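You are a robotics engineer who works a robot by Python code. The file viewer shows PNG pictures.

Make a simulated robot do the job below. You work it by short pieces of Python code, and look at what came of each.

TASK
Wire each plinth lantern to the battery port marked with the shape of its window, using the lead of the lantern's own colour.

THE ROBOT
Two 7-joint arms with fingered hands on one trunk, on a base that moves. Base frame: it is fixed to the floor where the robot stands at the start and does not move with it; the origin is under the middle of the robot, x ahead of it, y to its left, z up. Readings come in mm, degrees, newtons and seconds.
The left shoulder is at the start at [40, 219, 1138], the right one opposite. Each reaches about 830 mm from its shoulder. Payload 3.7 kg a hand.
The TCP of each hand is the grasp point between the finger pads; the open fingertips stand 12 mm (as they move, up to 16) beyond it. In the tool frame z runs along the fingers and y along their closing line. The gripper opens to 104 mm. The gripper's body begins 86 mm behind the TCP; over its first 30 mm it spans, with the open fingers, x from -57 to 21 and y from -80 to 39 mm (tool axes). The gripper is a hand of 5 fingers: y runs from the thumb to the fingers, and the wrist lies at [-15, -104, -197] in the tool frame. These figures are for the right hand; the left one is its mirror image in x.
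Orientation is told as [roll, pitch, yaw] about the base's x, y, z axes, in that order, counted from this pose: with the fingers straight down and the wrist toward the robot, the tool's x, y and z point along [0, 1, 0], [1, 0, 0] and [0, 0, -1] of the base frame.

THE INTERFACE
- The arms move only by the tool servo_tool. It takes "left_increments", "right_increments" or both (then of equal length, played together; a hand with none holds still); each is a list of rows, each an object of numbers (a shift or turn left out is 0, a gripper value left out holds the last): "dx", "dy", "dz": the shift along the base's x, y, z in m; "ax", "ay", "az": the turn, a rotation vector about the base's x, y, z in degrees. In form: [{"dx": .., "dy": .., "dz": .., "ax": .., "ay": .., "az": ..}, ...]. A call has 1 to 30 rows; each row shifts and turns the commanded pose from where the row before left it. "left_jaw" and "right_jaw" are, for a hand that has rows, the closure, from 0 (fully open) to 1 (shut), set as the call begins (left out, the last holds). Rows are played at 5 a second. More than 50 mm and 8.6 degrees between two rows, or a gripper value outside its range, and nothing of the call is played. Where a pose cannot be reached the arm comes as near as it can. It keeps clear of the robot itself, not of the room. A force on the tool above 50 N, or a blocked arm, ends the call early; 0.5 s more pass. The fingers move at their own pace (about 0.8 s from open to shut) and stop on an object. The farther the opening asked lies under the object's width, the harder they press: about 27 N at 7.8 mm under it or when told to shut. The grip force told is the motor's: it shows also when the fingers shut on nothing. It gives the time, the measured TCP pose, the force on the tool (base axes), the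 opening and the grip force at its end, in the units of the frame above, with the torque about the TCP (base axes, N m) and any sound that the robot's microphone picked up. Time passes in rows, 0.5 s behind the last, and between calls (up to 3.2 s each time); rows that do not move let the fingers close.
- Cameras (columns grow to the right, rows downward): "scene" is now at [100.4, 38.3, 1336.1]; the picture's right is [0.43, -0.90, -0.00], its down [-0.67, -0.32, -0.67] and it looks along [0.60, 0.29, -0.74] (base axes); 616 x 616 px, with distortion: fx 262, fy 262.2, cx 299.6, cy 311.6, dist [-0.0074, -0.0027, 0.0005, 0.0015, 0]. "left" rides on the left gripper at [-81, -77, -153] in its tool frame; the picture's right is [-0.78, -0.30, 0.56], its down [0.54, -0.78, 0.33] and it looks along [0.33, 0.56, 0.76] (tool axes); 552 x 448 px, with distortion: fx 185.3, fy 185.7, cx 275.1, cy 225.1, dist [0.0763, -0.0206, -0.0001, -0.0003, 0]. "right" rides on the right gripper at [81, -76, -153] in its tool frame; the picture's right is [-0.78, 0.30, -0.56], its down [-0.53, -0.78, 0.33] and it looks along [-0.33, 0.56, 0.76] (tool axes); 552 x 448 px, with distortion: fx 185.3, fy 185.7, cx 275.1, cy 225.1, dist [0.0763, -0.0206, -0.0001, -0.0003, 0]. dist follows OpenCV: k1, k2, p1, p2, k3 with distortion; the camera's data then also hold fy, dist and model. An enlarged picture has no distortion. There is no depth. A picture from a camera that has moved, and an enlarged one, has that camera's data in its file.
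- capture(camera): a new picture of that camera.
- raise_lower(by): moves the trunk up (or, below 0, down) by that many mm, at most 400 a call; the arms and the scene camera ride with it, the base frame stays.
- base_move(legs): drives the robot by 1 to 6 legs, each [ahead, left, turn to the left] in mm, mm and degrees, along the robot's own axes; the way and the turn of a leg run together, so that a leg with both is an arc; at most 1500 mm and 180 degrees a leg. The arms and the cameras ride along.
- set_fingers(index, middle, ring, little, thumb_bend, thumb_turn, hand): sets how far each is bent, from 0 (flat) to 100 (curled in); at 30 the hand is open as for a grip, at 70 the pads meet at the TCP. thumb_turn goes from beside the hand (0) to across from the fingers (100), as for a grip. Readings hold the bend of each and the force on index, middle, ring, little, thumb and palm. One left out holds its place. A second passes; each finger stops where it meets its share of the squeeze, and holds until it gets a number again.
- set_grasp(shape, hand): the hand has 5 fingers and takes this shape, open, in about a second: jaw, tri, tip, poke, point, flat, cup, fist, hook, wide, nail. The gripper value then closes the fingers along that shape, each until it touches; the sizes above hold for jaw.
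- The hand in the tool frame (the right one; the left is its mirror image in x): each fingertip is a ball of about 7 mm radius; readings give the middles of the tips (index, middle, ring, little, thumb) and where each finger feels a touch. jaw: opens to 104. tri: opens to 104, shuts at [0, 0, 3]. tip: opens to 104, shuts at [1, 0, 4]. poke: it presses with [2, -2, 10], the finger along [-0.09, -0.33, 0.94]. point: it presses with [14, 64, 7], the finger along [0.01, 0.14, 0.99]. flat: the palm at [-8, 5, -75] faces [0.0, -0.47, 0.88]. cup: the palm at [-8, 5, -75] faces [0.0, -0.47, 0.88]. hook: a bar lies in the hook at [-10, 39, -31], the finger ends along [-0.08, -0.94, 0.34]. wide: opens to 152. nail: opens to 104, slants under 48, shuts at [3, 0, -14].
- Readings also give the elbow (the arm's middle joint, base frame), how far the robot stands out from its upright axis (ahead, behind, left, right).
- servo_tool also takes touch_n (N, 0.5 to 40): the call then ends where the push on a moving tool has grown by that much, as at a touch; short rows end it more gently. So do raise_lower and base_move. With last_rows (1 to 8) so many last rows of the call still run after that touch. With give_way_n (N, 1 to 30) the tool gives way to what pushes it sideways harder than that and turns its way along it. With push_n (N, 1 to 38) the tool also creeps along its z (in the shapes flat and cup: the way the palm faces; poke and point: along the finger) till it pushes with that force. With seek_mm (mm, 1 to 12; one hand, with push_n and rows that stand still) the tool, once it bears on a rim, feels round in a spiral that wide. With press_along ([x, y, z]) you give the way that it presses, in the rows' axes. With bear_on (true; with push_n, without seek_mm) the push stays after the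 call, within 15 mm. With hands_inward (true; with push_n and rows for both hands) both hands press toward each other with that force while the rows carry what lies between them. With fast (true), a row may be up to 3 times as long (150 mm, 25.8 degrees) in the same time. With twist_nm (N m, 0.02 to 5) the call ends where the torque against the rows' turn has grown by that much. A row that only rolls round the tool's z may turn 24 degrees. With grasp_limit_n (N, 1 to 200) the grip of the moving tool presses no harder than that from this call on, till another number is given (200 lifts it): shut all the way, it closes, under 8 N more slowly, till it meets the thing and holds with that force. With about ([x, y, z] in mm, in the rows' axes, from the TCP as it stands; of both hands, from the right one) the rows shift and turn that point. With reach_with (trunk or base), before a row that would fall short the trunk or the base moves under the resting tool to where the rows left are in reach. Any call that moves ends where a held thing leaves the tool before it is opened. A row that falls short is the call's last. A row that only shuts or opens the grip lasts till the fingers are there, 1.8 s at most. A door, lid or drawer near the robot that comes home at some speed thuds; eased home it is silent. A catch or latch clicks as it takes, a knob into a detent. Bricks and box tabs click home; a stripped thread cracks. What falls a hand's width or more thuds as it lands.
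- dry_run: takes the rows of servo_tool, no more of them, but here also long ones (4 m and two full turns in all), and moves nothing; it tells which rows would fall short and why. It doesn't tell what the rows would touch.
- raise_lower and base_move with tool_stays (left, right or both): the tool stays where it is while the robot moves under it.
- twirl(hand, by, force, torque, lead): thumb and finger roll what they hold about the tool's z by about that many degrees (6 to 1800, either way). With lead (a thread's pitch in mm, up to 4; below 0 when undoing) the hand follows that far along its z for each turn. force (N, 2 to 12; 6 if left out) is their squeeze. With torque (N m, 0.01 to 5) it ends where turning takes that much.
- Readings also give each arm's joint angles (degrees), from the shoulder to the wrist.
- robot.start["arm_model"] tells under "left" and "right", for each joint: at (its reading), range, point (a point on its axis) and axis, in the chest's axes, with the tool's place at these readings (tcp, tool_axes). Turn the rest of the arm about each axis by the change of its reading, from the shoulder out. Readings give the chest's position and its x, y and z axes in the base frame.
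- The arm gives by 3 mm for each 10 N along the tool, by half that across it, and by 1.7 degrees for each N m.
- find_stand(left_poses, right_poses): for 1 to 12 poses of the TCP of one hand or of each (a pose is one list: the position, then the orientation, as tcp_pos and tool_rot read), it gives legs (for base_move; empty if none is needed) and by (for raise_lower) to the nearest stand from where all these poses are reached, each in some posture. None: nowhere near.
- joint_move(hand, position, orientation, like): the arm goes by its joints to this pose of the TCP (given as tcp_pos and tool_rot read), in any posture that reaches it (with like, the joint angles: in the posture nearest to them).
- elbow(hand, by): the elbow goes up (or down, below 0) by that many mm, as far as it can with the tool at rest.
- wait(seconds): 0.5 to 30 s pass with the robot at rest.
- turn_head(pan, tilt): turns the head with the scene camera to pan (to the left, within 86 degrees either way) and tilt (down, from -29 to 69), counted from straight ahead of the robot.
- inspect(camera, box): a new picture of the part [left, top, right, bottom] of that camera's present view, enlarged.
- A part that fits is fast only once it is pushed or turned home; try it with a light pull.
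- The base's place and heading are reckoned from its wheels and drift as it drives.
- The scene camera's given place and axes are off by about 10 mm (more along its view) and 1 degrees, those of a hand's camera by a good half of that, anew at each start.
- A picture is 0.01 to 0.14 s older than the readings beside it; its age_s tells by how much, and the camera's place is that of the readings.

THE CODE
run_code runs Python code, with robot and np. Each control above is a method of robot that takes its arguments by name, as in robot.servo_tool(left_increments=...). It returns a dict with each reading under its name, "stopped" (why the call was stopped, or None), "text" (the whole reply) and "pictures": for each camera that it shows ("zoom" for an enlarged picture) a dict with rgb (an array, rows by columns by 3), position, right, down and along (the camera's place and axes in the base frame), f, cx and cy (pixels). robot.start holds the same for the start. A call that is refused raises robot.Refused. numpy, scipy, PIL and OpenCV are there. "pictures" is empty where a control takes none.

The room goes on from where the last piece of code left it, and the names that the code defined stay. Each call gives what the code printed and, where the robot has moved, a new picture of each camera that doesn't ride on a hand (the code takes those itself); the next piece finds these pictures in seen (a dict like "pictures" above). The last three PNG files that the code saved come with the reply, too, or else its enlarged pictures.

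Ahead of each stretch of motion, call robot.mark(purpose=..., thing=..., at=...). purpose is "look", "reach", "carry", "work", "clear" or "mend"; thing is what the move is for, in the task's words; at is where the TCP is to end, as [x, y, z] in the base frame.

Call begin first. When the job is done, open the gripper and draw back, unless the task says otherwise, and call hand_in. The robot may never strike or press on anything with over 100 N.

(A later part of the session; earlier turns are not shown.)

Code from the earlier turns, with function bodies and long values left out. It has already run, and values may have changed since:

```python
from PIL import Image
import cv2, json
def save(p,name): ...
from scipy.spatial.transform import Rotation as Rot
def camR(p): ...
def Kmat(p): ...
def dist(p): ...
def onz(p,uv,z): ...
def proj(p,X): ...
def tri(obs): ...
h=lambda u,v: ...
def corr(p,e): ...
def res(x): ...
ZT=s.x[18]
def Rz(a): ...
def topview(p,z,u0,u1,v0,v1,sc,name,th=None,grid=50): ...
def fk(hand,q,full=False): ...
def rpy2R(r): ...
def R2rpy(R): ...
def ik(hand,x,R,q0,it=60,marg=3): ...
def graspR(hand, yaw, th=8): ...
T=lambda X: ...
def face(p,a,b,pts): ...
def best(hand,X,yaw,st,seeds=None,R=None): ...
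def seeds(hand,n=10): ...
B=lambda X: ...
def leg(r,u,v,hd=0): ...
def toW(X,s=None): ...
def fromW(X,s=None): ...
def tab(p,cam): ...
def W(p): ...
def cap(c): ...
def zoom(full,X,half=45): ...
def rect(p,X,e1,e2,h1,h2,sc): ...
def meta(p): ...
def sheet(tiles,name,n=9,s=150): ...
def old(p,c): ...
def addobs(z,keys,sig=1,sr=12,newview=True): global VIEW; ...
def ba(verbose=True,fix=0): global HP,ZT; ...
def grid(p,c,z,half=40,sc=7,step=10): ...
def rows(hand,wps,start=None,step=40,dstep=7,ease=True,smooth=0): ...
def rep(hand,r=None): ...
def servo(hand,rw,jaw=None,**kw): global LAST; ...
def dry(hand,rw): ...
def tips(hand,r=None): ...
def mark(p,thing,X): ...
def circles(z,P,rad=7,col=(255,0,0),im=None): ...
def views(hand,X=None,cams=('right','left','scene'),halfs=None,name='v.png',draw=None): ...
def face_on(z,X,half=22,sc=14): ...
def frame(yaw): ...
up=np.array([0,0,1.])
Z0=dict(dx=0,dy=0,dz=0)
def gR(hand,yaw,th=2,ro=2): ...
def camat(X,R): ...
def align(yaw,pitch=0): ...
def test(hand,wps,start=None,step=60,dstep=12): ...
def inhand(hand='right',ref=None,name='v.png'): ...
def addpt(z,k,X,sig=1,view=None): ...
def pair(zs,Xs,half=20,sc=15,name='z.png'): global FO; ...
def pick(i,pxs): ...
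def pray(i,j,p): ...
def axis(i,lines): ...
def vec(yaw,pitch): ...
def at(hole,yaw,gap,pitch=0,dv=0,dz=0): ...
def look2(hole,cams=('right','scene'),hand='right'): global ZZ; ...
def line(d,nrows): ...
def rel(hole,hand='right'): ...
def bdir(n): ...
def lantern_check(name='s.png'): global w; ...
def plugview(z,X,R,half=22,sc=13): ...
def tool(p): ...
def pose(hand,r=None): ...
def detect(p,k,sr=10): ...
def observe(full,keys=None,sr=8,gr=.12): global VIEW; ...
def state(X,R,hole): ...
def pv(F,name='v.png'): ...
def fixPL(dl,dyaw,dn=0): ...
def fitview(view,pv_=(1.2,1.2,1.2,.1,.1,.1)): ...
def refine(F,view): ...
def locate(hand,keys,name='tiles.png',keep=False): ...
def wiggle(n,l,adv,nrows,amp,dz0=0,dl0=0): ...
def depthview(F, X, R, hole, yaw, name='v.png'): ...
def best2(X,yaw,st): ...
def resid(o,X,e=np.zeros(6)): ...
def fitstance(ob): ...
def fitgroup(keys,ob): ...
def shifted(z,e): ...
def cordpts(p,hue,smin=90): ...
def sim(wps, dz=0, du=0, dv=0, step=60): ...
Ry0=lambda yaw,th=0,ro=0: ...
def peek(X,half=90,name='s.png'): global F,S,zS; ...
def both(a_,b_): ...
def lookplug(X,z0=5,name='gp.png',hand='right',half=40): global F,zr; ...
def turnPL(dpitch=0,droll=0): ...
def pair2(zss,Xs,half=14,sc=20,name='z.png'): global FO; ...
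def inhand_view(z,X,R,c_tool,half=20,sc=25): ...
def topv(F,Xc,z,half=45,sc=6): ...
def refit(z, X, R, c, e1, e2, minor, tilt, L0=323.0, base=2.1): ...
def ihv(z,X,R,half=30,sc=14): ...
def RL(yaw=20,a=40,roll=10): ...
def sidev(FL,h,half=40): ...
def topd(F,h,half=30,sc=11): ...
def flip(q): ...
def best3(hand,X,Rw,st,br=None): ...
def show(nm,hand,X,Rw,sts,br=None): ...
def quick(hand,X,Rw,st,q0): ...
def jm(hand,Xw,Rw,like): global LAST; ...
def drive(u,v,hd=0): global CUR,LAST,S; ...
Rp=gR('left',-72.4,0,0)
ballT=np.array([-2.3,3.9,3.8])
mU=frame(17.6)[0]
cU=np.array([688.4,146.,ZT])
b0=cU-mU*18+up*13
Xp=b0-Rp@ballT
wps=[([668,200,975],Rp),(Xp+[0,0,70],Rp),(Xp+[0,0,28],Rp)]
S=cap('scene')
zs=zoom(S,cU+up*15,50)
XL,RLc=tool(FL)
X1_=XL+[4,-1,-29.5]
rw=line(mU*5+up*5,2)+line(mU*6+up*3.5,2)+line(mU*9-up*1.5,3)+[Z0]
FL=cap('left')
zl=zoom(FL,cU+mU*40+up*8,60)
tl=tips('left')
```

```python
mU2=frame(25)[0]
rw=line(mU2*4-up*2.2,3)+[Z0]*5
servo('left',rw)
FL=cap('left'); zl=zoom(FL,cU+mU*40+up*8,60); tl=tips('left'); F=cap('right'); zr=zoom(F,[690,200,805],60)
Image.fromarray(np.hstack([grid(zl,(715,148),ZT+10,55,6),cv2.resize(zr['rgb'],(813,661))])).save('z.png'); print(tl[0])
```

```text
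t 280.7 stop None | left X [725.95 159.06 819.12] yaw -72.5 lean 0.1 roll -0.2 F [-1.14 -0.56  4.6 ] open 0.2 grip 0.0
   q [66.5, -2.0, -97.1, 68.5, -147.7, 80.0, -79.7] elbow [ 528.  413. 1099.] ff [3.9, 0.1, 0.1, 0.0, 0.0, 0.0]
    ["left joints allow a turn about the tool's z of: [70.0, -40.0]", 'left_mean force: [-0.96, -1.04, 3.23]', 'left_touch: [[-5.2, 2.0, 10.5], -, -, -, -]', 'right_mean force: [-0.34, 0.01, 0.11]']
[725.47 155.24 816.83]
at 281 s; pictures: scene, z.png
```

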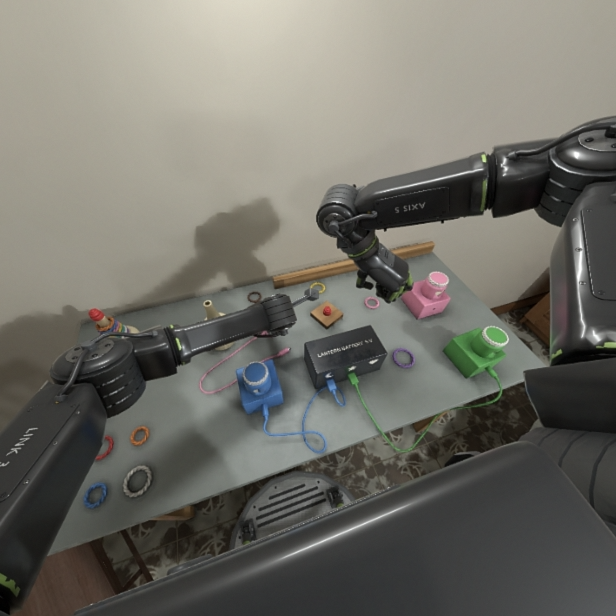

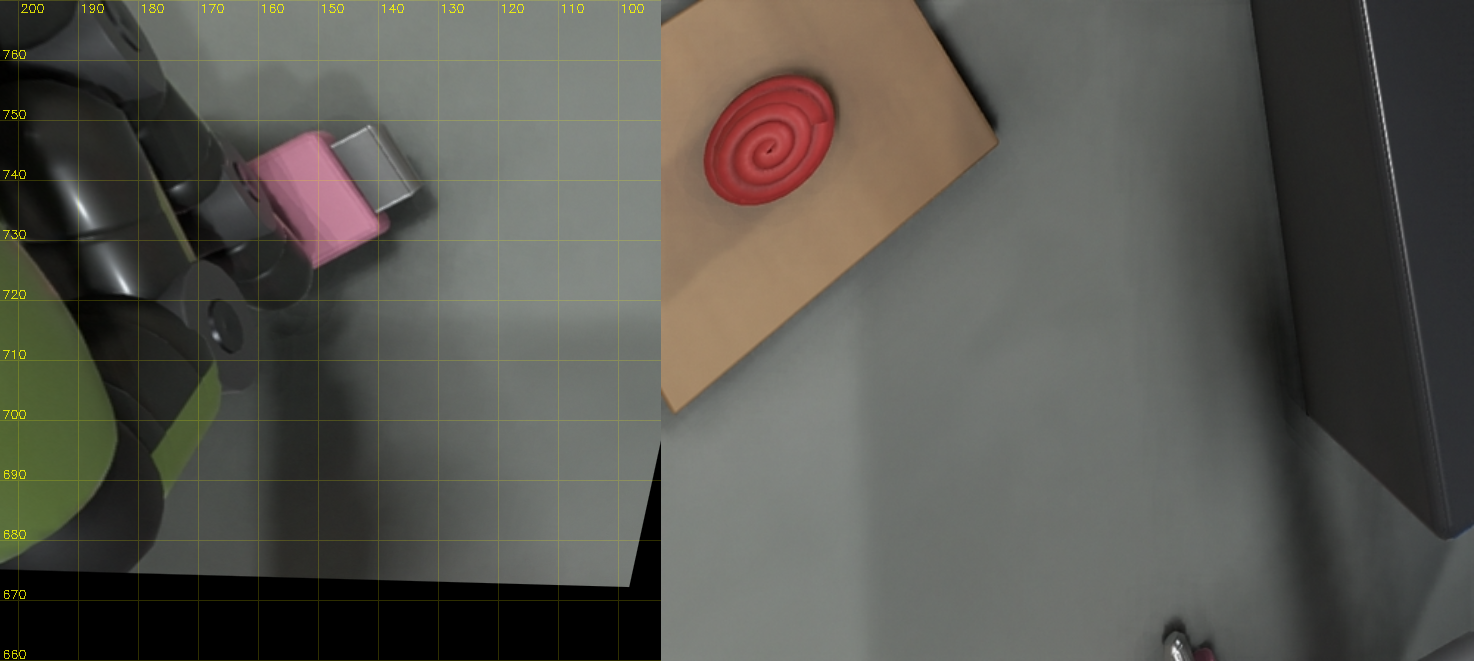

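```python
rw=line(up*4,2)+line(mU2*7+up*1,3)+line(mU2*1-up*4.5,3)+[Z0]*4
servo('left',rw)
FL=cap('left'); zl=zoom(FL,cU+mU*45+up*8,60); tl=tips('left'); S=cap('scene'); zs=zoom(S,[680,230,805],60)
Image.fromarray(np.hstack([grid(zl,(725,152),ZT+10,55,6),cv2.resize(zs['rgb'],(661,661))])).save('z.png'); print(tl[0])
```

```text
t 283.6 stop None | left X [731.98 163.72 821.79] yaw -72.4 lean 0.1 roll -0.0 F [ 0.25 -0.82  3.4 ] open 0.2 grip 0.0
   q [66.9, -1.7, -97.0, 67.8, -147.2, 79.2, -80.4] elbow [ 528.  414. 1100.] ff [2.8, 0.1, 0.1, 0.0, 0.0, 0.0]
    ["left joints allow a turn about the tool's z of: [70.0, -40.0]", 'left_mean force: [-0.21, -0.8, 2.5]', 'left_touch: [[-4.6, 6.6, 10.8], -, -, -, -]', 'right_mean force: [-0.05, -0.04, -0.23]']
[735.33 163.1  817.79]
at 284 s; pictures: scene, z.png
```

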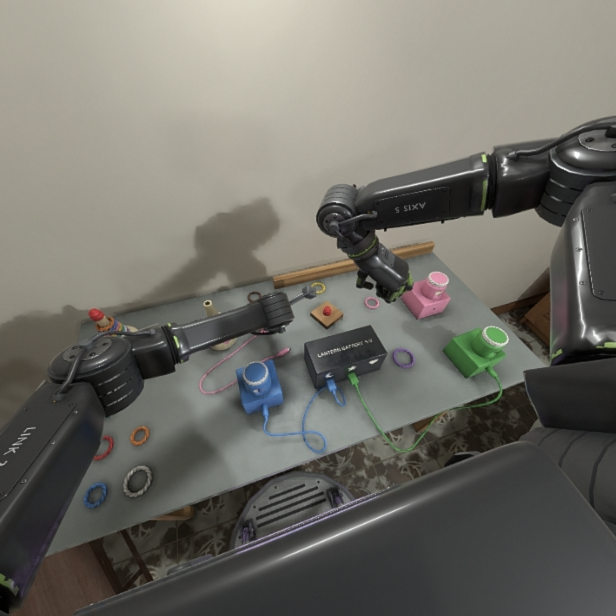

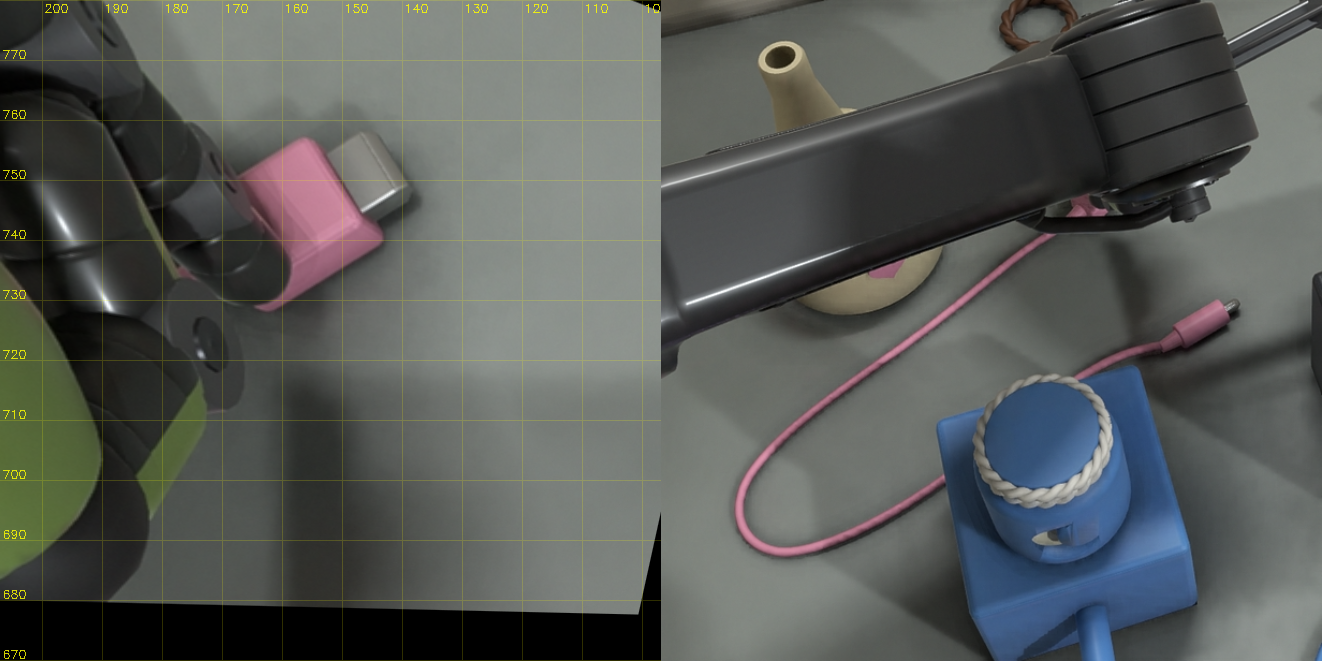

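```python
mark('clear','pink lead flat plug',[732,164,850])
servo('left',line(up*6,3)+line(up*22,3)+[Z0])
FL=cap('left'); zl=zoom(FL,[738,160,805],60); S=cap('scene'); zs=zoom(S,[680,230,805],60)
Image.fromarray(np.hstack([grid(zl,(735,155),ZT+10,45,7),cv2.resize(zs['rgb'],(631,631))])).save('z.png')
```

```text
t 285.3 stop None | left X [733.03 161.17 848.1 ] yaw -72.5 lean 0.0 roll -0.2 F [ 0.25  0.13 -0.8 ] open 0.2 grip 0.0
   q [69.5, -0.9, -95.7, 70.9, -145.2, 82.0, -81.0] elbow [ 539.  417. 1112.] ff [0.1, 0.1, 0.0, 0.0, 0.0, 0.1]
    ["left joints allow a turn about the tool's z of: [70.0, -40.0]"]
at 285 s; pictures: scene, z.png
```

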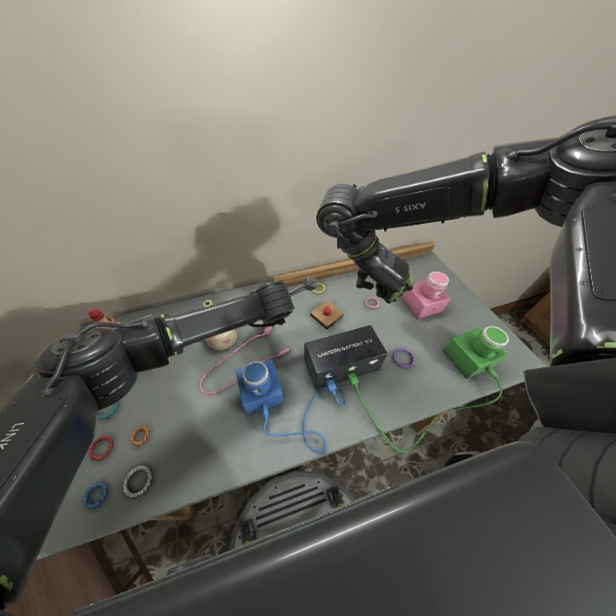

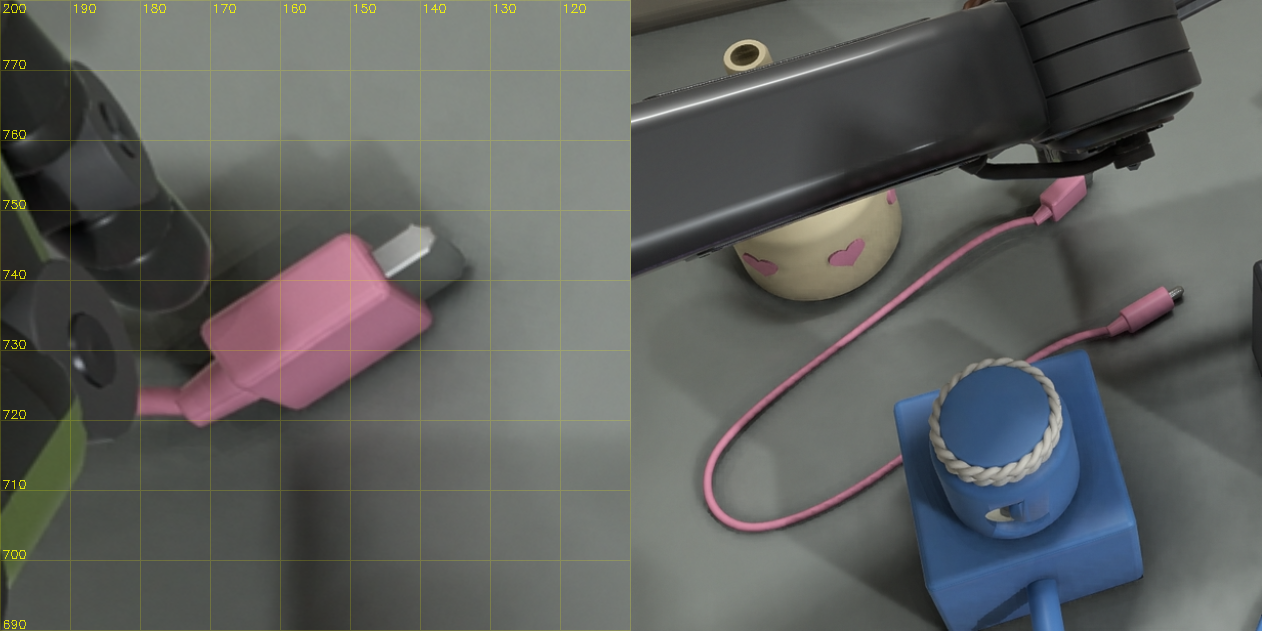

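```python
FL=cap('left'); zl=zoom(FL,[695,140,805],85)
Image.fromarray(np.hstack([grid(zl,(695,140),ZT+6.5,65,7),grid(zs,(690,170),ZT+6.5,65,7)])).save('z.png'); print(W(FL)['position'],tips('left')[0])
```

```text
[685.49  63.4  995.37] [734.85 158.7  845.29]
at 285 s; pictures: z.png
```

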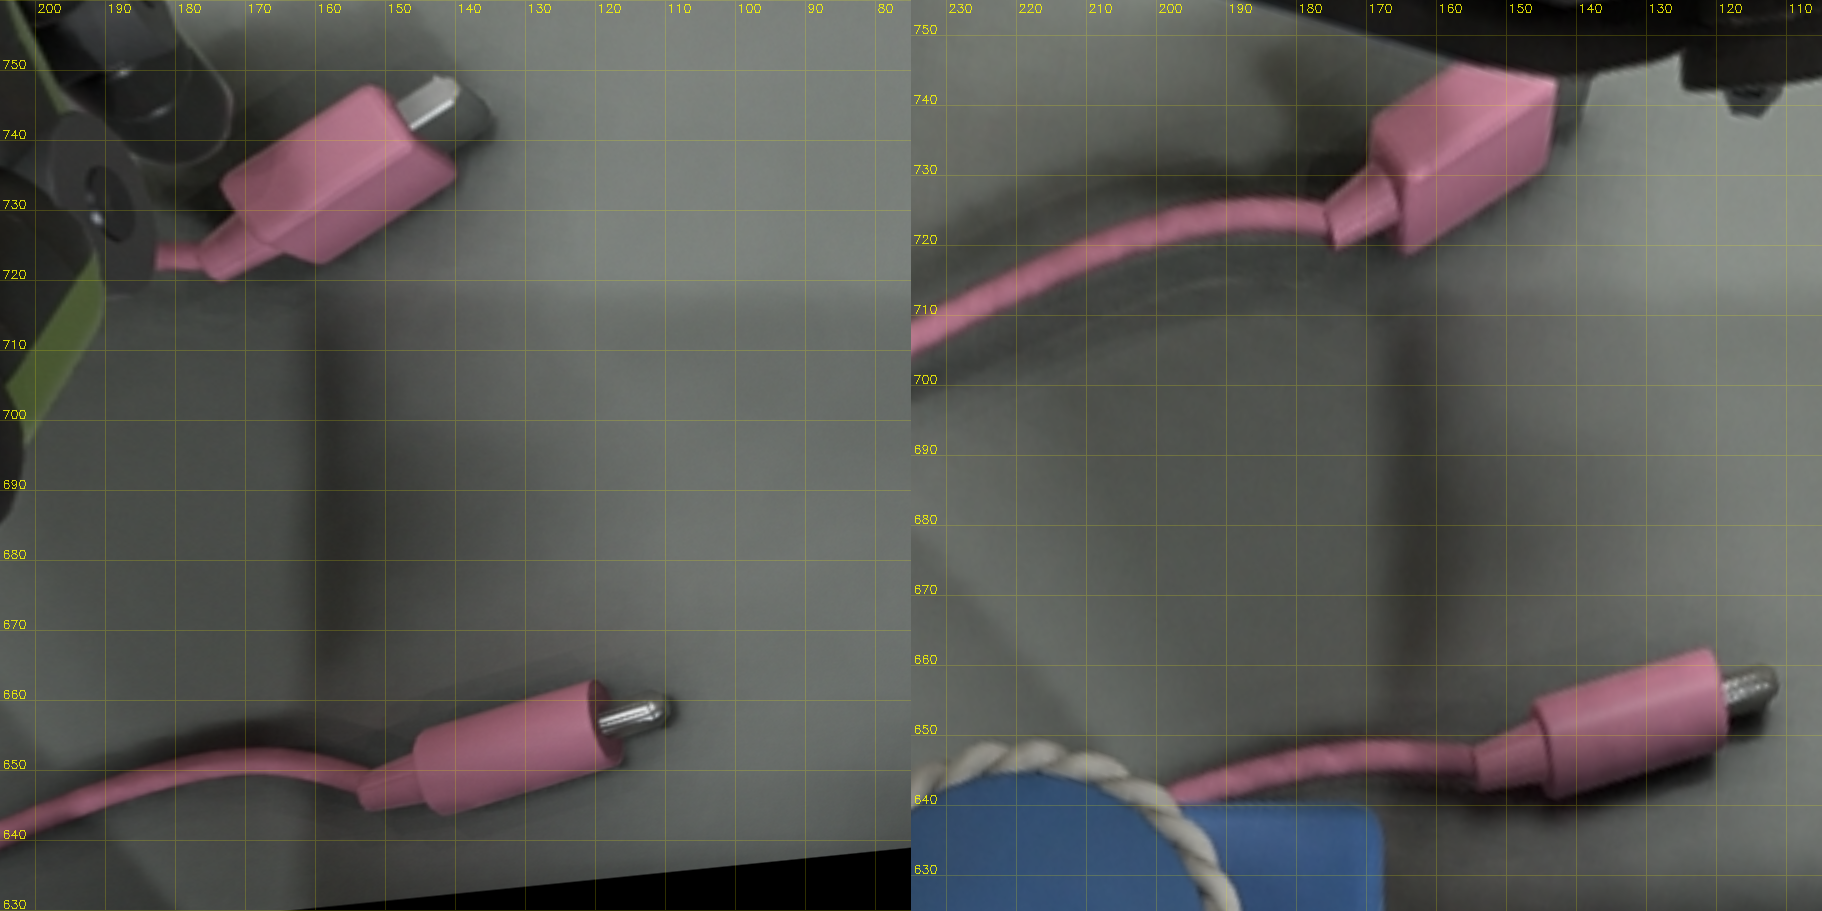

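```python
cU=np.array([733.8,154.2,ZT]); mU=frame(33)[0]; nU=frame(-57)[0]; XL,RLc=tool(FL); off=XL-tips('left')[0]; off=-Rp@np.array([-2.5,3.5,3.8]); print(off)
P=lambda x,z: cU+mU*(x-5)-nU*1+up*z+off
mark('work','pink lead flat plug: tip it flat',P(-7,17))
rw=rows('left',[(P(23,34),Rp),(P(24,19),Rp)],step=10,ease=False)+line(P(3,19)-P(24,19),6)+line(P(-7,17)-P(3,19),4)+[Z0]
servo('left',rw,touch_n=4)
FL=cap('left'); zl=zoom(FL,[715,145,805],60); tl=tips('left'); S=cap('scene'); zs=zoom(S,[690,200,805],55)
Image.fromarray(np.hstack([grid(zl,(715,145),ZT+10,45,7),cv2.resize(zs['rgb'],(631,631))])).save('z.png'); print(tl[0])
```

```text
[-4.09  1.32  3.8 ]
t 288.9 stop None | left X [719.74 152.28 819.12] yaw -72.3 lean 0.3 roll 0.2 F [-0.63  0.    0.2 ] open 0.2 grip 0.1
   q [65.9, -2.8, -97.1, 69.0, -148.7, 81.1, -78.6] elbow [ 528.  405. 1096.] ff [0.0, 0.1, 0.0, 0.0, 0.0, 0.1]
    ["left joints allow a turn about the tool's z of: [70.0, -40.0]"]
[721.59 149.81 816.34]
at 289 s; pictures: scene, z.png
```

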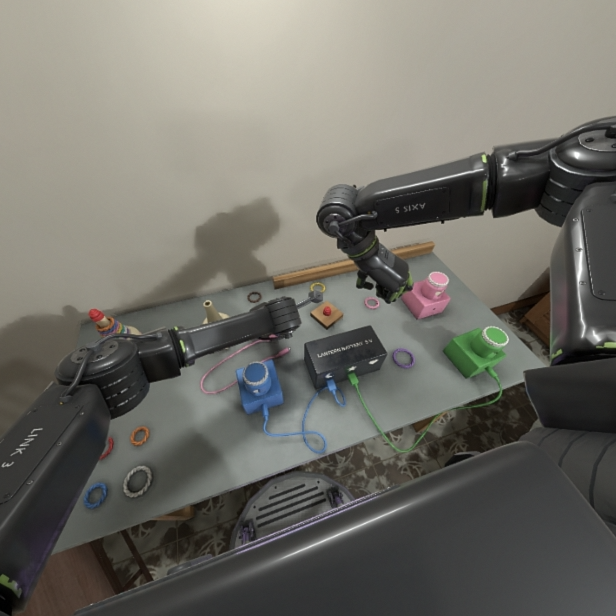

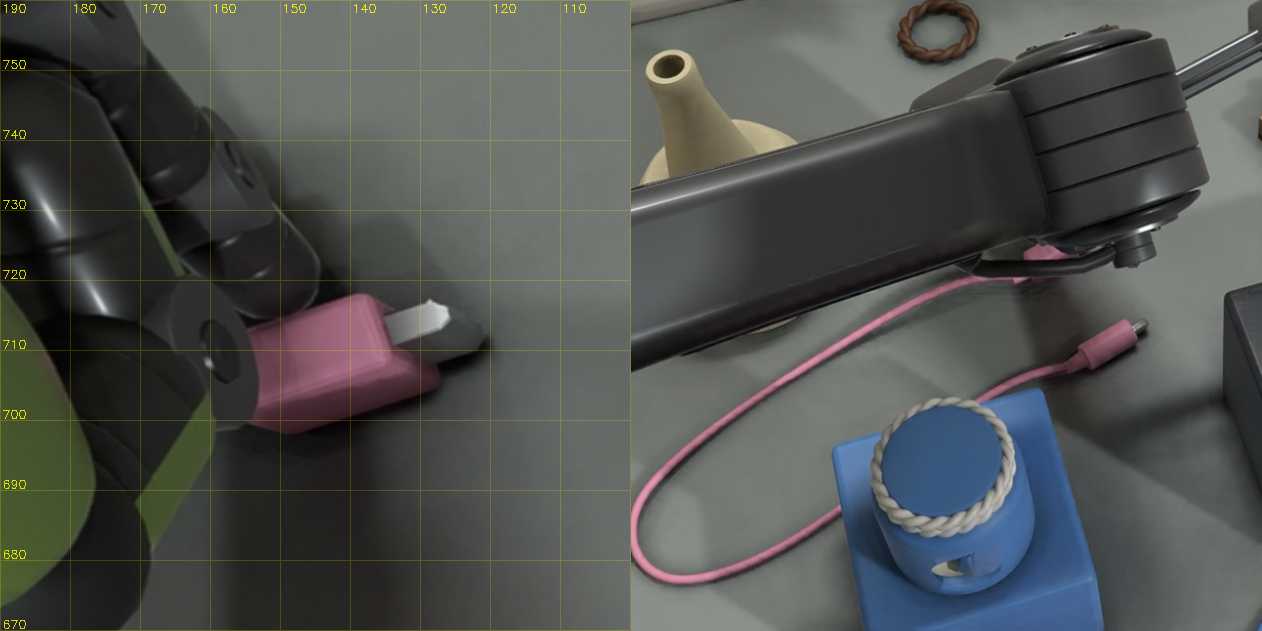

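```python
mU=frame(17)[0]
rw=line(mU*1.5-up*5.5,2)+line(-mU*5+up*1,2)+line(-mU*11+up*8,5)+line(-mU*7+up*0,3)+line(-mU*4-up*2,2)+[Z0]
servo('left',rw,touch_n=4)
FL=cap('left'); zl=zoom(FL,[695,140,805],60); tl=tips('left'); S=cap('scene'); zs=zoom(S,[690,200,805],55)
Image.fromarray(np.hstack([grid(zl,(695,140),ZT+10,45,7),cv2.resize(zs['rgb'],(631,631))])).save('z.png'); print(tl[0])
```

```text
t 292.1 stop None | left X [694.4  144.09 820.39] yaw -72.4 lean 0.2 roll 0.2 F [-0.12  0.57  0.2 ] open 0.2 grip 0.0
   q [65.5, -2.9, -98.0, 73.7, -149.2, 84.8, -75.2] elbow [ 528.  407. 1092.] ff [0.1, 0.0, 0.1, 0.0, 0.1, 0.0]
    ["left joints allow a turn about the tool's z of: [80.0, -40.0]"]
[696.25 141.63 817.61]
at 292 s; pictures: scene, z.png
```

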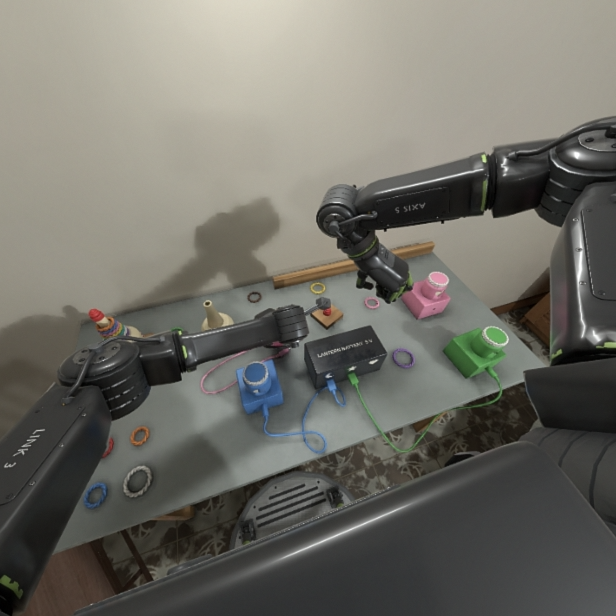

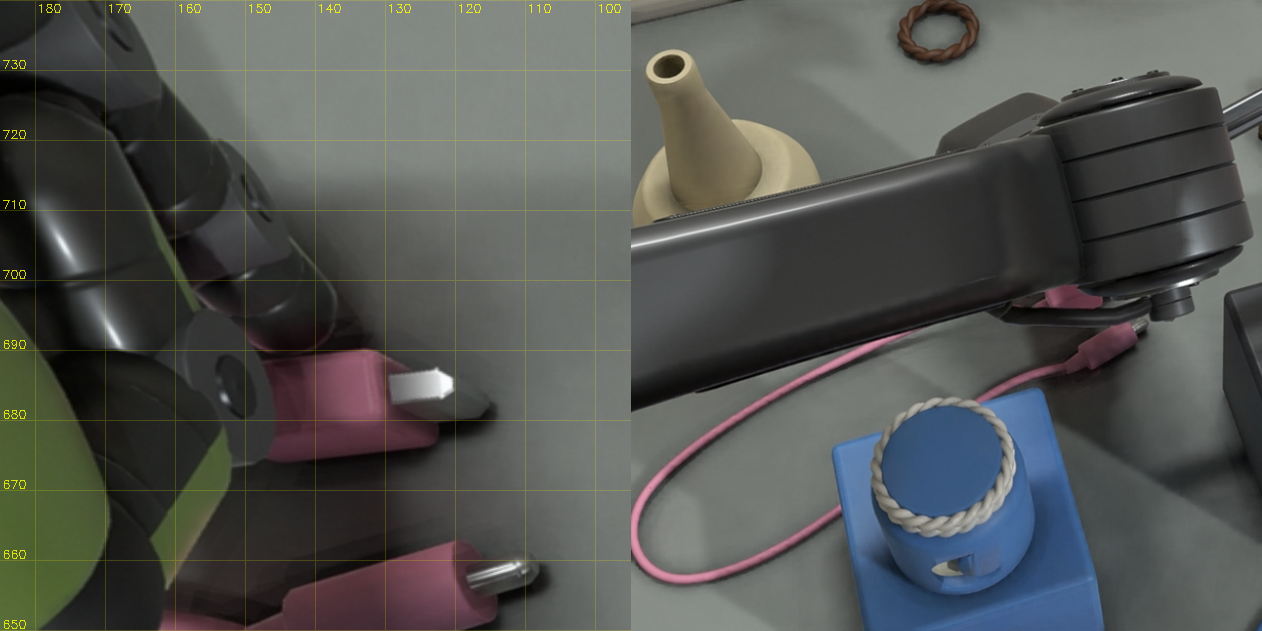

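```python
def HR(hand,psi,rho,lean):
    # plug nose yaw psi; rho>0: hand body rolled toward the robot; lean: away from the other hand
    R_=graspR(hand,psi if hand=='left' else psi+180,lean); return Rot.from_rotvec(frame(psi)[0]*np.radians(rho)).as_matrix()@R_
print(HR('left',-90,45,0).round(2),HR('right',-90,45,0).round(2))
stc=(195,225,0,1228)
for P_ in ([680,130,1000],[680,130,1080]):
  for psi in (-90,-70):
    print(P_,psi)
    for hand in ('left','right'):
        o=[]
        for rho in (-45,-30,0,30,45,60,90):
            q,e,m,P=best3(hand,P_,HR(hand,psi,rho,10),stc,1); o.append('%d: %s(q6 %d,q5 %d)'%(rho,'%.0f'%m if e<2 else 'X',q[5],q[4]))
        print('  ',hand,o)
show('pickR','right',[722,133,797],HR('right',-72,0,10),[stc],1)
```

```text
[[-0.    0.71  0.71]
 [ 1.    0.    0.  ]
 [ 0.    0.71 -0.71]] [[ 0.    0.71  0.71]
 [ 1.   -0.    0.  ]
 [ 0.    0.71 -0.71]]
[680, 130, 1000] -90
   left ['-45: 19(q6 86,q5 -79)', '-30: 26(q6 77,q5 -92)', '0: 30(q6 71,q5 -125)', '30: 10(q6 83,q5 -153)', '45: 3(q6 95,q5 -161)', '60: X(q6 108,q5 -163)', '90: 14(q6 48,q5 31)']
   right ['-45: 30(q6 84,q5 -76)', '-30: 40(q6 74,q5 -89)', '0: 26(q6 72,q5 -131)', '30: X(q6 77,q5 -163)', '45: X(q6 42,q5 -163)', '60: X(q6 20,q5 -136)', '90: 21(q6 36,q5 0)']
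[680, 130, 1000] -70
   left ['-45: 26(q6 81,q5 -82)', '-30: 27(q6 78,q5 -94)', '0: 22(q6 80,q5 -118)', '30: 7(q6 95,q5 -135)', '45: X(q6 107,q5 -143)', '60: X(q6 114,q5 -154)', '90: 9(q6 73,q5 52)']
   right ['-45: 25(q6 89,q5 -78)', '-30: 33(q6 79,q5 -89)', '0: 30(q6 59,q5 -120)', '30: 7(q6 76,q5 -156)', '45: 12(q6 56,q5 -141)', '60: 23(q6 28,q5 116)', '90: 47(q6 56,q5 56)']
[680, 130, 1080] -90
   left ['-45: 19(q6 91,q5 -71)', '-30: 26(q6 81,q5 -83)', '0: 31(q6 73,q5 -113)', '30: 20(q6 81,q5 -144)', '45: 11(q6 92,q5 -153)', '60: 3(q6 105,q5 -159)', '90: 9(q6 33,q5 32)']
   right ['-45: 25(q6 90,q5 -69)', '-30: 34(q6 80,q5 -81)', '0: 26(q6 75,q5 -117)', '30: X(q6 78,q5 -163)', '45: X(q6 89,q5 -163)', '60: X(q6 33,q5 -163)', '90: 17(q6 21,q5 -14)']
[680, 130, 1080] -70
   left ['-45: 25(q6 86,q5 -73)', '-30: 27(q6 81,q5 -84)', '0: 23(q6 81,q5 -107)', '30: 10(q6 93,q5 -125)', '45: 2(q6 103,q5 -132)', '60: X(q6 114,q5 -144)', '90: X(q6 114,q5 -163)']
   right ['-45: 20(q6 94,q5 -70)', '-30: 32(q6 82,q5 -79)', '0: 30(q6 66,q5 -109)', '30: 12(q6 55,q5 -151)', '45: 10(q6 71,q5 -150)', '60: 13(q6 42,q5 135)', '90: 32(q6 50,q5 71)']
pickR (195, 225, 0, 1228) err 0.0 marg 24 [  62.   36.  -94.   87. -140.   37. -121.] elbow [ 474. -163. 1099.] wrist [638.  54. 989.]
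at 292 s; pictures: none, as the robot has not moved
```

```python
XL,RLc=pose('left')
pcL=np.array([-3.3,-1.5,-14.5]); Rn=gR('left',-88,6,-10)
cU=np.array([683.,140.,ZT]); Pk=cU-frame(-86)[0]*3+up*11; Xk=Pk-Rn@pcL
mark('reach','pink lead flat plug',Xk)
servo('left',rows('left',[(XL+[3,0,22],Rp),(Xk+[3,0,85],gR('left',-82,4,-6))],step=22,dstep=5))
LAST=robot.set_grasp(shape='nail',hand='left')
servo('left',rows('left',[(Xk+[0,0,55],Rn),(Xk+[0,0,24],Rn)],step=9,dstep=3)+[Z0],jaw=.84)
lookplug(cU,17,hand='left',half=45); print(tips('left')[[0,4]],LAST['left_fingertips'])
```

```text
t 293.5 stop None | left X [683.48 144.31 882.17] yaw -81.3 lean 4.0 roll -5.7 F [ 0.15 -0.79 -0.6 ] open 0.2 grip 0.2
   q [70.3, 4.8, -91.5, 86.1, -141.1, 83.3, -84.6] elbow [ 537.  450. 1118.] ff [0.0, 0.0, 0.0, 0.0, 0.0, 0.1]
    ["left joints allow a turn about the tool's z of: [60.0, -70.0]"]
t 296.8 stop None | left X [681.08 141.82 822.23] yaw -87.1 lean 5.9 roll -10.2 F [ 0.44 -0.57 -0.4 ] open 16.7 grip 0.0
   q [65.5, 5.5, -93.6, 79.1, -139.9, 71.0, -92.2] elbow [ 531.  451. 1094.] ff [0.0, 0.0, 0.0, 0.1, 0.0, 0.1]
    ["left joints allow a turn about the tool's z of: [50.0, -60.0]"]
[[698.01 140.73 833.56]
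 [667.71 141.47 839.87]] [[-3.1, 14.6, -13.9], [9.0, -3.3, -47.0], [24.9, -6.7, -54.4], [36.3, -9.7, -62.0], [-1.5, -16.3, -14.9]]
at 297 s; pictures: scene, gp.png
```

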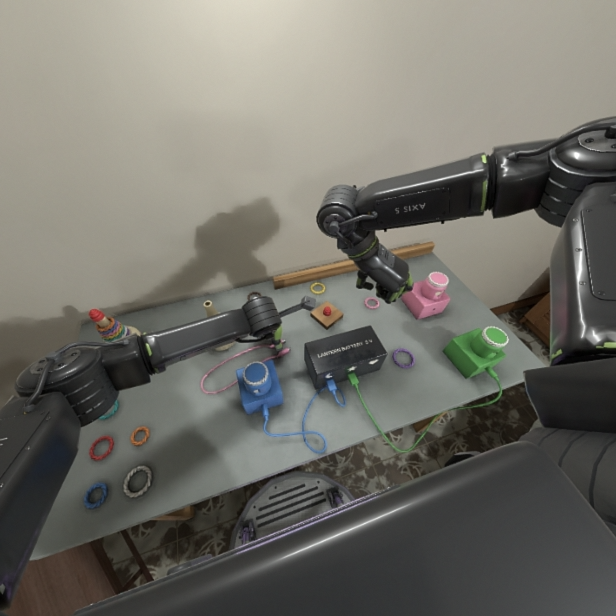

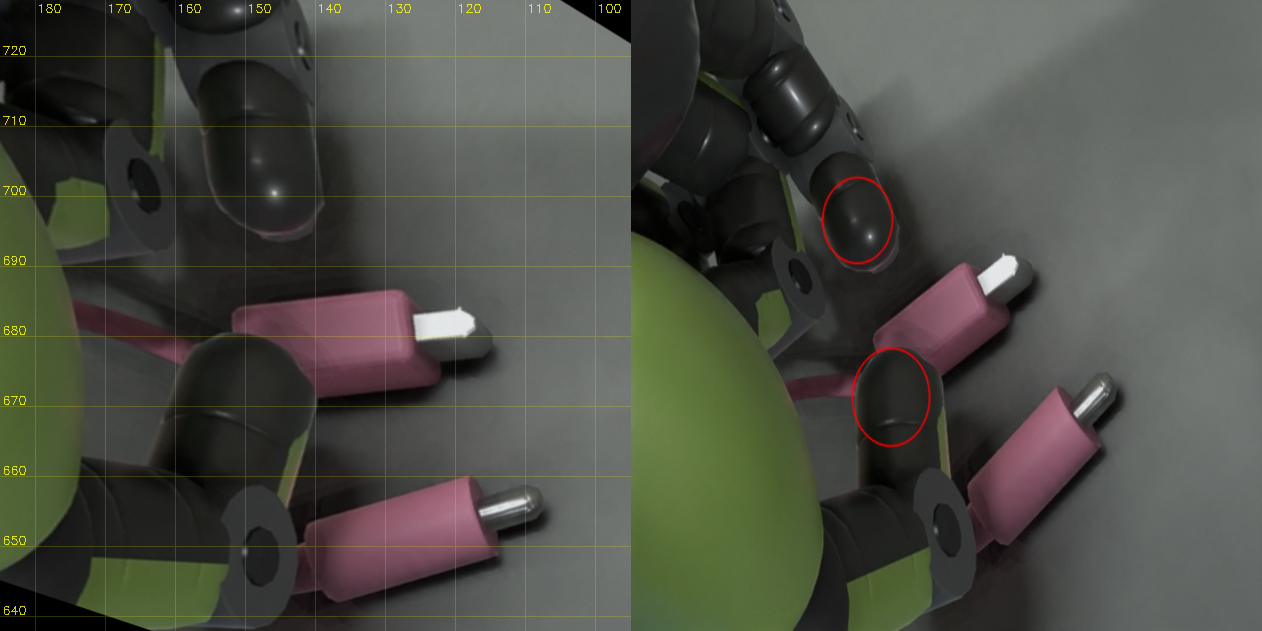

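```python
XL,RLc=pose('left')
servo('left',line([-1.9,1.4,-14],2)+line([0,0,-11.5],3),touch_n=3,jaw=.84)
servo('left',[Z0]*4,jaw=1,grasp_limit_n=7)
lookplug(cU,17,hand='left',half=45); print(tips('left')[[0,4]])
```

```text
t 298.3 stop None | left X [679.22 145.48 797.33] yaw -87.0 lean 5.9 roll -10.4 F [ 0.73 -0.03 -0.1 ] open 17.2 grip 0.0
   q [63.3, 5.0, -95.0, 76.4, -141.6, 68.0, -91.9] elbow [ 523.  452. 1084.] ff [0.1, 0.1, 0.1, 0.0, 0.1, 0.0]
    ["left joints allow a turn about the tool's z of: [50.0, -60.0]"]
t 299.8 stop None | left X [679.12 145.5  797.52] yaw -87.0 lean 5.9 roll -10.4 F [0.32 0.31 1.1 ] open 7.2 grip 6.9
   q [63.3, 5.0, -95.0, 76.4, -141.7, 68.1, -91.8] elbow [ 523.  452. 1084.] ff [5.2, 0.1, 0.0, 0.1, 5.2, 0.1]
    ["left joints allow a turn about the tool's z of: [50.0, -60.0]", 'left_mean force: [-0.04, 0.11, 0.13]', 'left_touch: [[-2.2, 5.3, -11.2], -, -, -, [-0.2, -6.2, -13.1]]', 'right_mean force: [0.1, 0.09, -0.05]']
[[691.99 142.8  809.53]
 [670.24 144.65 816.08]]
at 300 s; pictures: scene, gp.png
```

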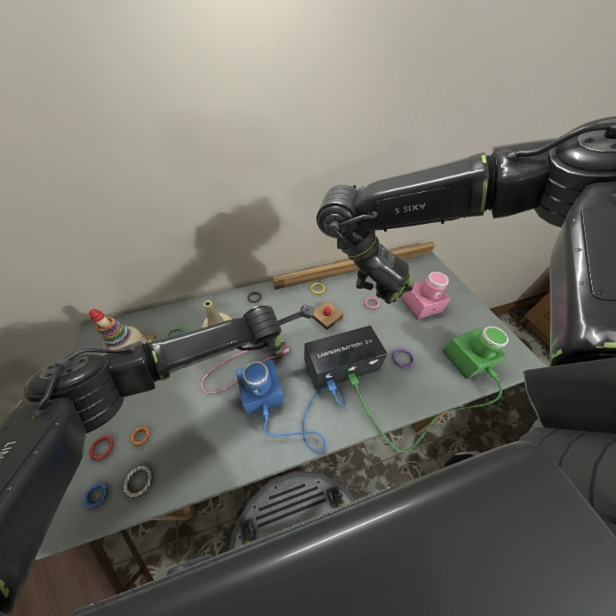

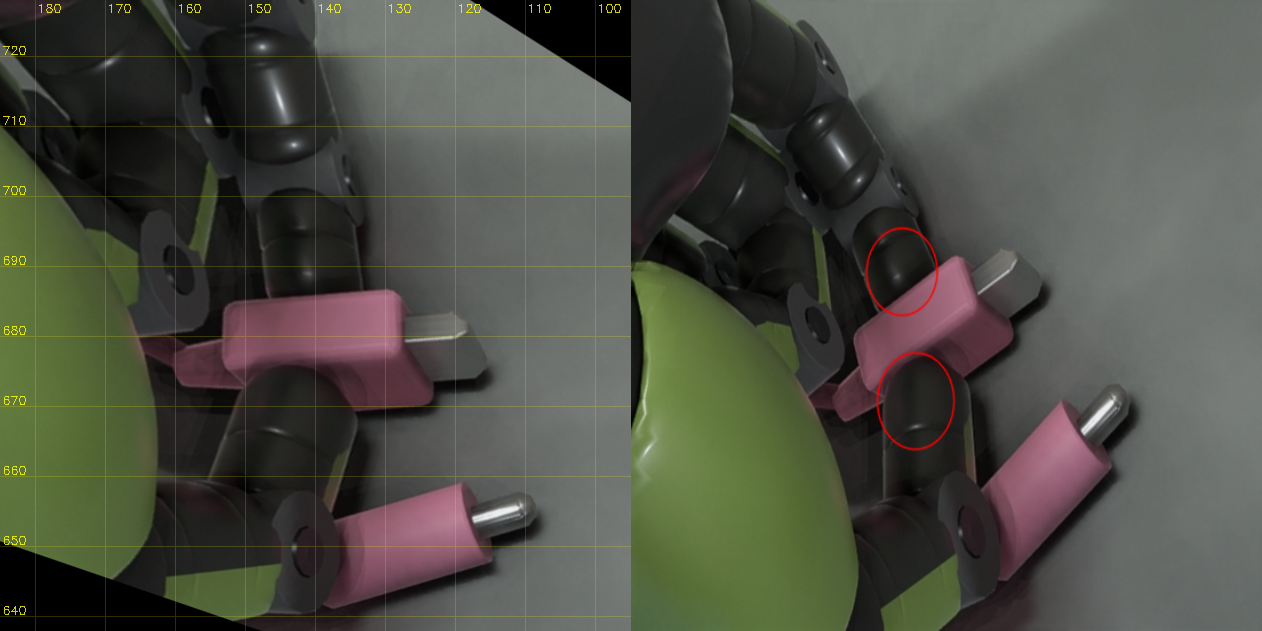

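```python
XL,RLc=tool(F); XU0,RU0=XL,RLc
PLU=dict(c=RLc.T@(np.array([680,140.3,ZT+8.5])-XL),ax=RLc.T@frame(-85)[0])
mark('carry','pink lead flat plug: lift it aside',[650,340,950])
servo('left',line([0,0,24],3),jaw=1,grasp_limit_n=8)
XL,RLc=pose('left'); X,R=pose('right')
pcR=np.array([3.3,-1.5,-14.5]); Rb_=Ry0(-77,4); cB=np.array([651,132.8,ZT]); Pb=cB-frame(-74)[0]*6+frame(16)[0]*9+up*6.5; Xb=Pb-Rb_@pcR
wL=[(XL+[-4,25,70],RLc),([660,260,940],gR('left',-84,6,-4)),([645,345,955],gR('left',-80,6,0))]
wR=[([640,30,985],Ry0(-55,4)),(Xb+[0,-6,115],Rb_),(Xb+[0,0,45],Rb_)]
test('left',wL); test('right',wR+[(Xb,Rb_)])
mark('reach','pink lead round plug',Xb)
rL=rows('left',wL,step=26,dstep=5,smooth=1); rR=[Z0]*4+rows('right',wR,step=28,dstep=5,smooth=1)+[Z0]; rL+=[Z0]*(len(rR)-len(rL)); print(len(rL),len(rR))
LAST=robot.servo_tool(left_increments=rL,right_increments=rR,left_jaw=1,right_jaw=.64,grasp_limit_n=11); rep('left'); rep('right')
lookplug(cB,6.5,hand='right',half=45)
FL=cap('left'); S=cap('scene'); Image.fromarray(np.hstack([cv2.resize(zoom(FL,[640,170,850],60)['rgb'],(757,616)),zoom(S,[640,200,850],60)['rgb'],cv2.resize(FL['rgb'],(600,616))])).save('z.png')
```

```text
t 300.8 stop None | left X [680.38 145.77 820.46] yaw -87.0 lean 5.9 roll -10.3 F [ 0.35 -0.22 -0.3 ] open 6.8 grip 7.8
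   q [65.5, 6.0, -94.0, 79.8, -140.0, 70.8, -91.6] elbow [ 529.  456. 1095.] ff [7.1, 0.0, 0.0, 0.0, 7.0, 0.0]
    ["left joints allow a turn about the tool's z of: [50.0, -60.0]", 'left_touch: [[-1.1, 5.1, -11.6], -, -, -, [-0.4, -5.7, -13.0]]']
5 every row is in reach
7 right hand would fall short: row 4, 5, 6, 7 (row 4: the arm would meet the other arm; short by 23.0 mm and 4.0 degrees; another posture of the arm reaches the last pose; with reach_with the robot looks for a place from which the rows are in reach)
18 18
t 305.6 stop None | left X [644.74 342.42 954.85] yaw -80.3 lean 6.2 roll -0.3 F [-0.19  0.38 -0.3 ] open 5.9 grip 11.0
   q [74.9, 43.9, -88.7, 125.3, -141.4, 84.8, -84.4] elbow [ 476.  646. 1162.] ff [9.8, 0.0, 0.0, 0.0, 9.8, 0.0]
    ["left joints allow a turn about the tool's z of: [60.0, -290.0]", "right joints allow a turn about the tool's z of: [120.0, -220.0]", 'left_touch: [[-0.6, 4.5, -10.2], -, -, -, [-1.4, -7.2, -12.2]]']
t 305.6 stop None | right X [656.08 145.67 835.88] yaw -77.0 lean 4.2 roll -0.3 F [ 0.47  0.16 -0.9 ] open 36.7 grip 0.1
   q [79.5, -0.1, -116.1, 45.0, -63.1, 97.8, 30.6] elbow [ 546.   19. 1157.] ff [0.1, 0.1, 0.0, 0.0, 0.0, 0.0]
    ["left joints allow a turn about the tool's z of: [60.0, -290.0]", "right joints allow a turn about the tool's z of: [120.0, -220.0]", 'left_touch: [[-0.6, 4.5, -10.2], -, -, -, [-1.4, -7.2, -12.2]]']
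at 306 s; pictures: scene, gp.png, z.png
```

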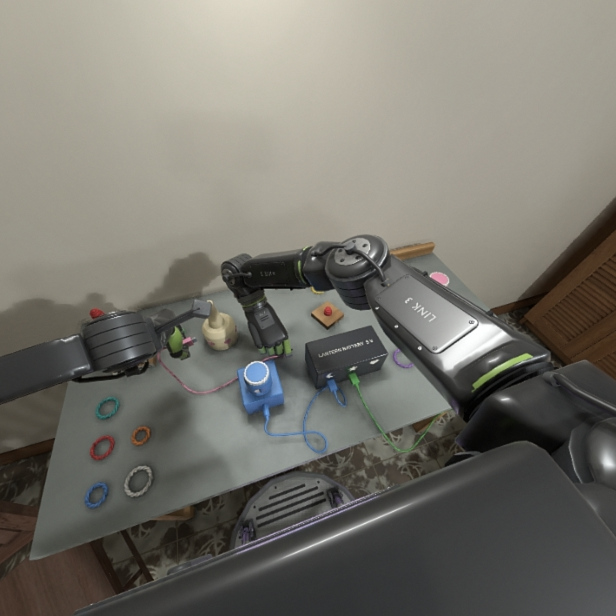

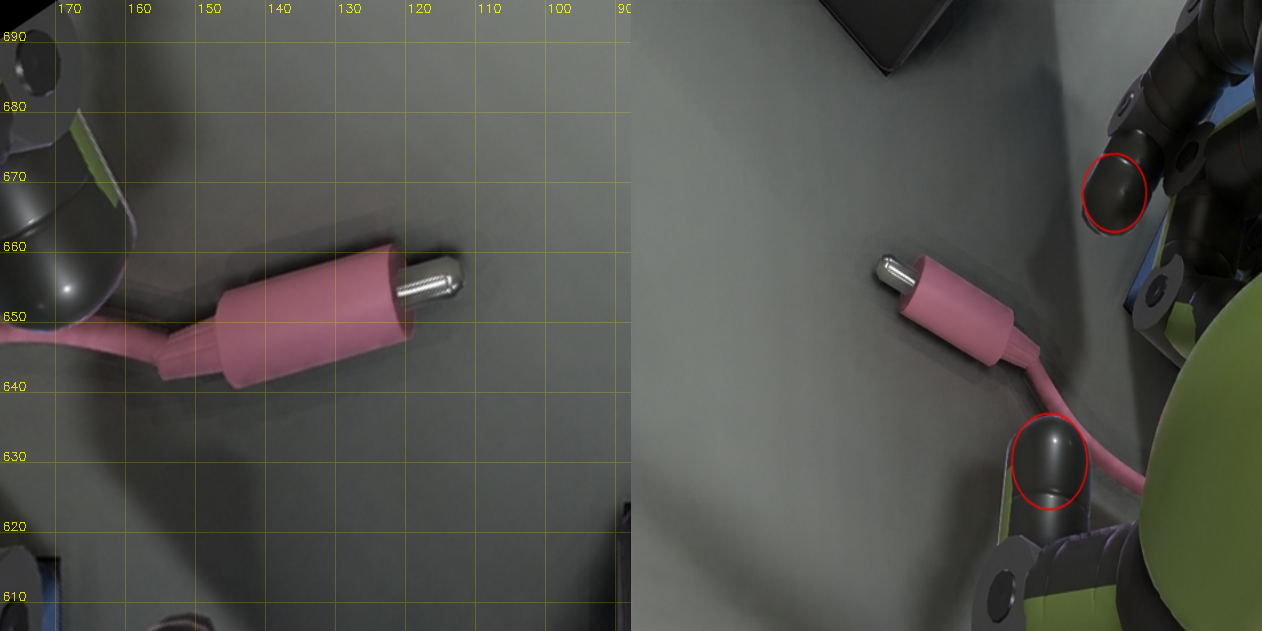

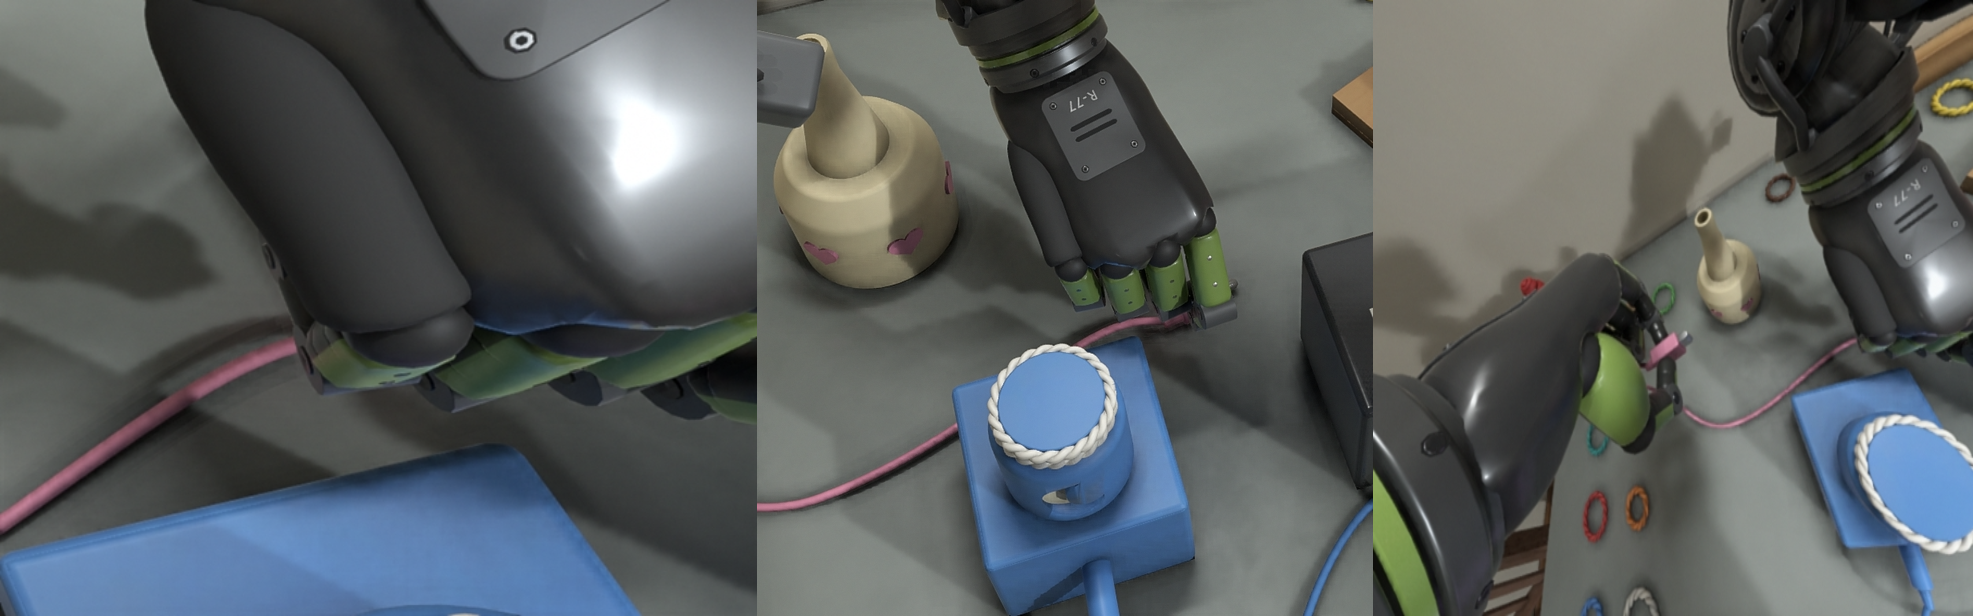

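```python
X,R=tool(F); cB=np.array([650.9,132.9,ZT]); Pb=cB-frame(-74.3)[0]*5.5+frame(16)[0]*6.5+up*6.5; Xb=Pb-R@pcR; print(Xb-X)
d=Xb-X
servo('right',line([d[0],d[1],-18],2)+line([0,0,d[2]+18+5],3)+line([0,0,-8],4),jaw=.64,touch_n=2.5)
lookplug(cB,6.5,hand='right',half=45); print(tips('right')[[0,4]])
```

```text
[ -2.32  -3.83 -44.16]
t 308.6 stop stopped in row 8 (right hand): the force on the tool changed by as much as was asked; the commanded pose now lies on the row's line, as far along as the tool got | right X [653.13 140.68 794.14] yaw -77.1 lean 4.2 roll 0.2 F [ 1.05  0.6  -0.8 ] open 36.7 grip 0.1
   q [72.7, -2.6, -113.7, 36.1, -68.6, 97.5, 26.3] elbow [ 537.   40. 1125.] ff [0.1, 0.0, 1.2, 0.0, 0.1, 0.1]
    ["right joints allow a turn about the tool's z of: [110.0, -230.0]", "stopped in row 8 (right hand): the force on the tool changed by as much as was asked; the commanded pose now lies on the row's line, as far along as the tool got", 'left_touch: [[-1.0, 3.4, -10.1], -, -, -, [-1.0, -7.1, -11.4]]', 'right_touch: [-, -, [-33.2, 35.6, -72.4], -, -]']
[[627.78 134.67 808.09]
 [678.13 146.41 809.28]]
at 309 s; pictures: scene, gp.png
```

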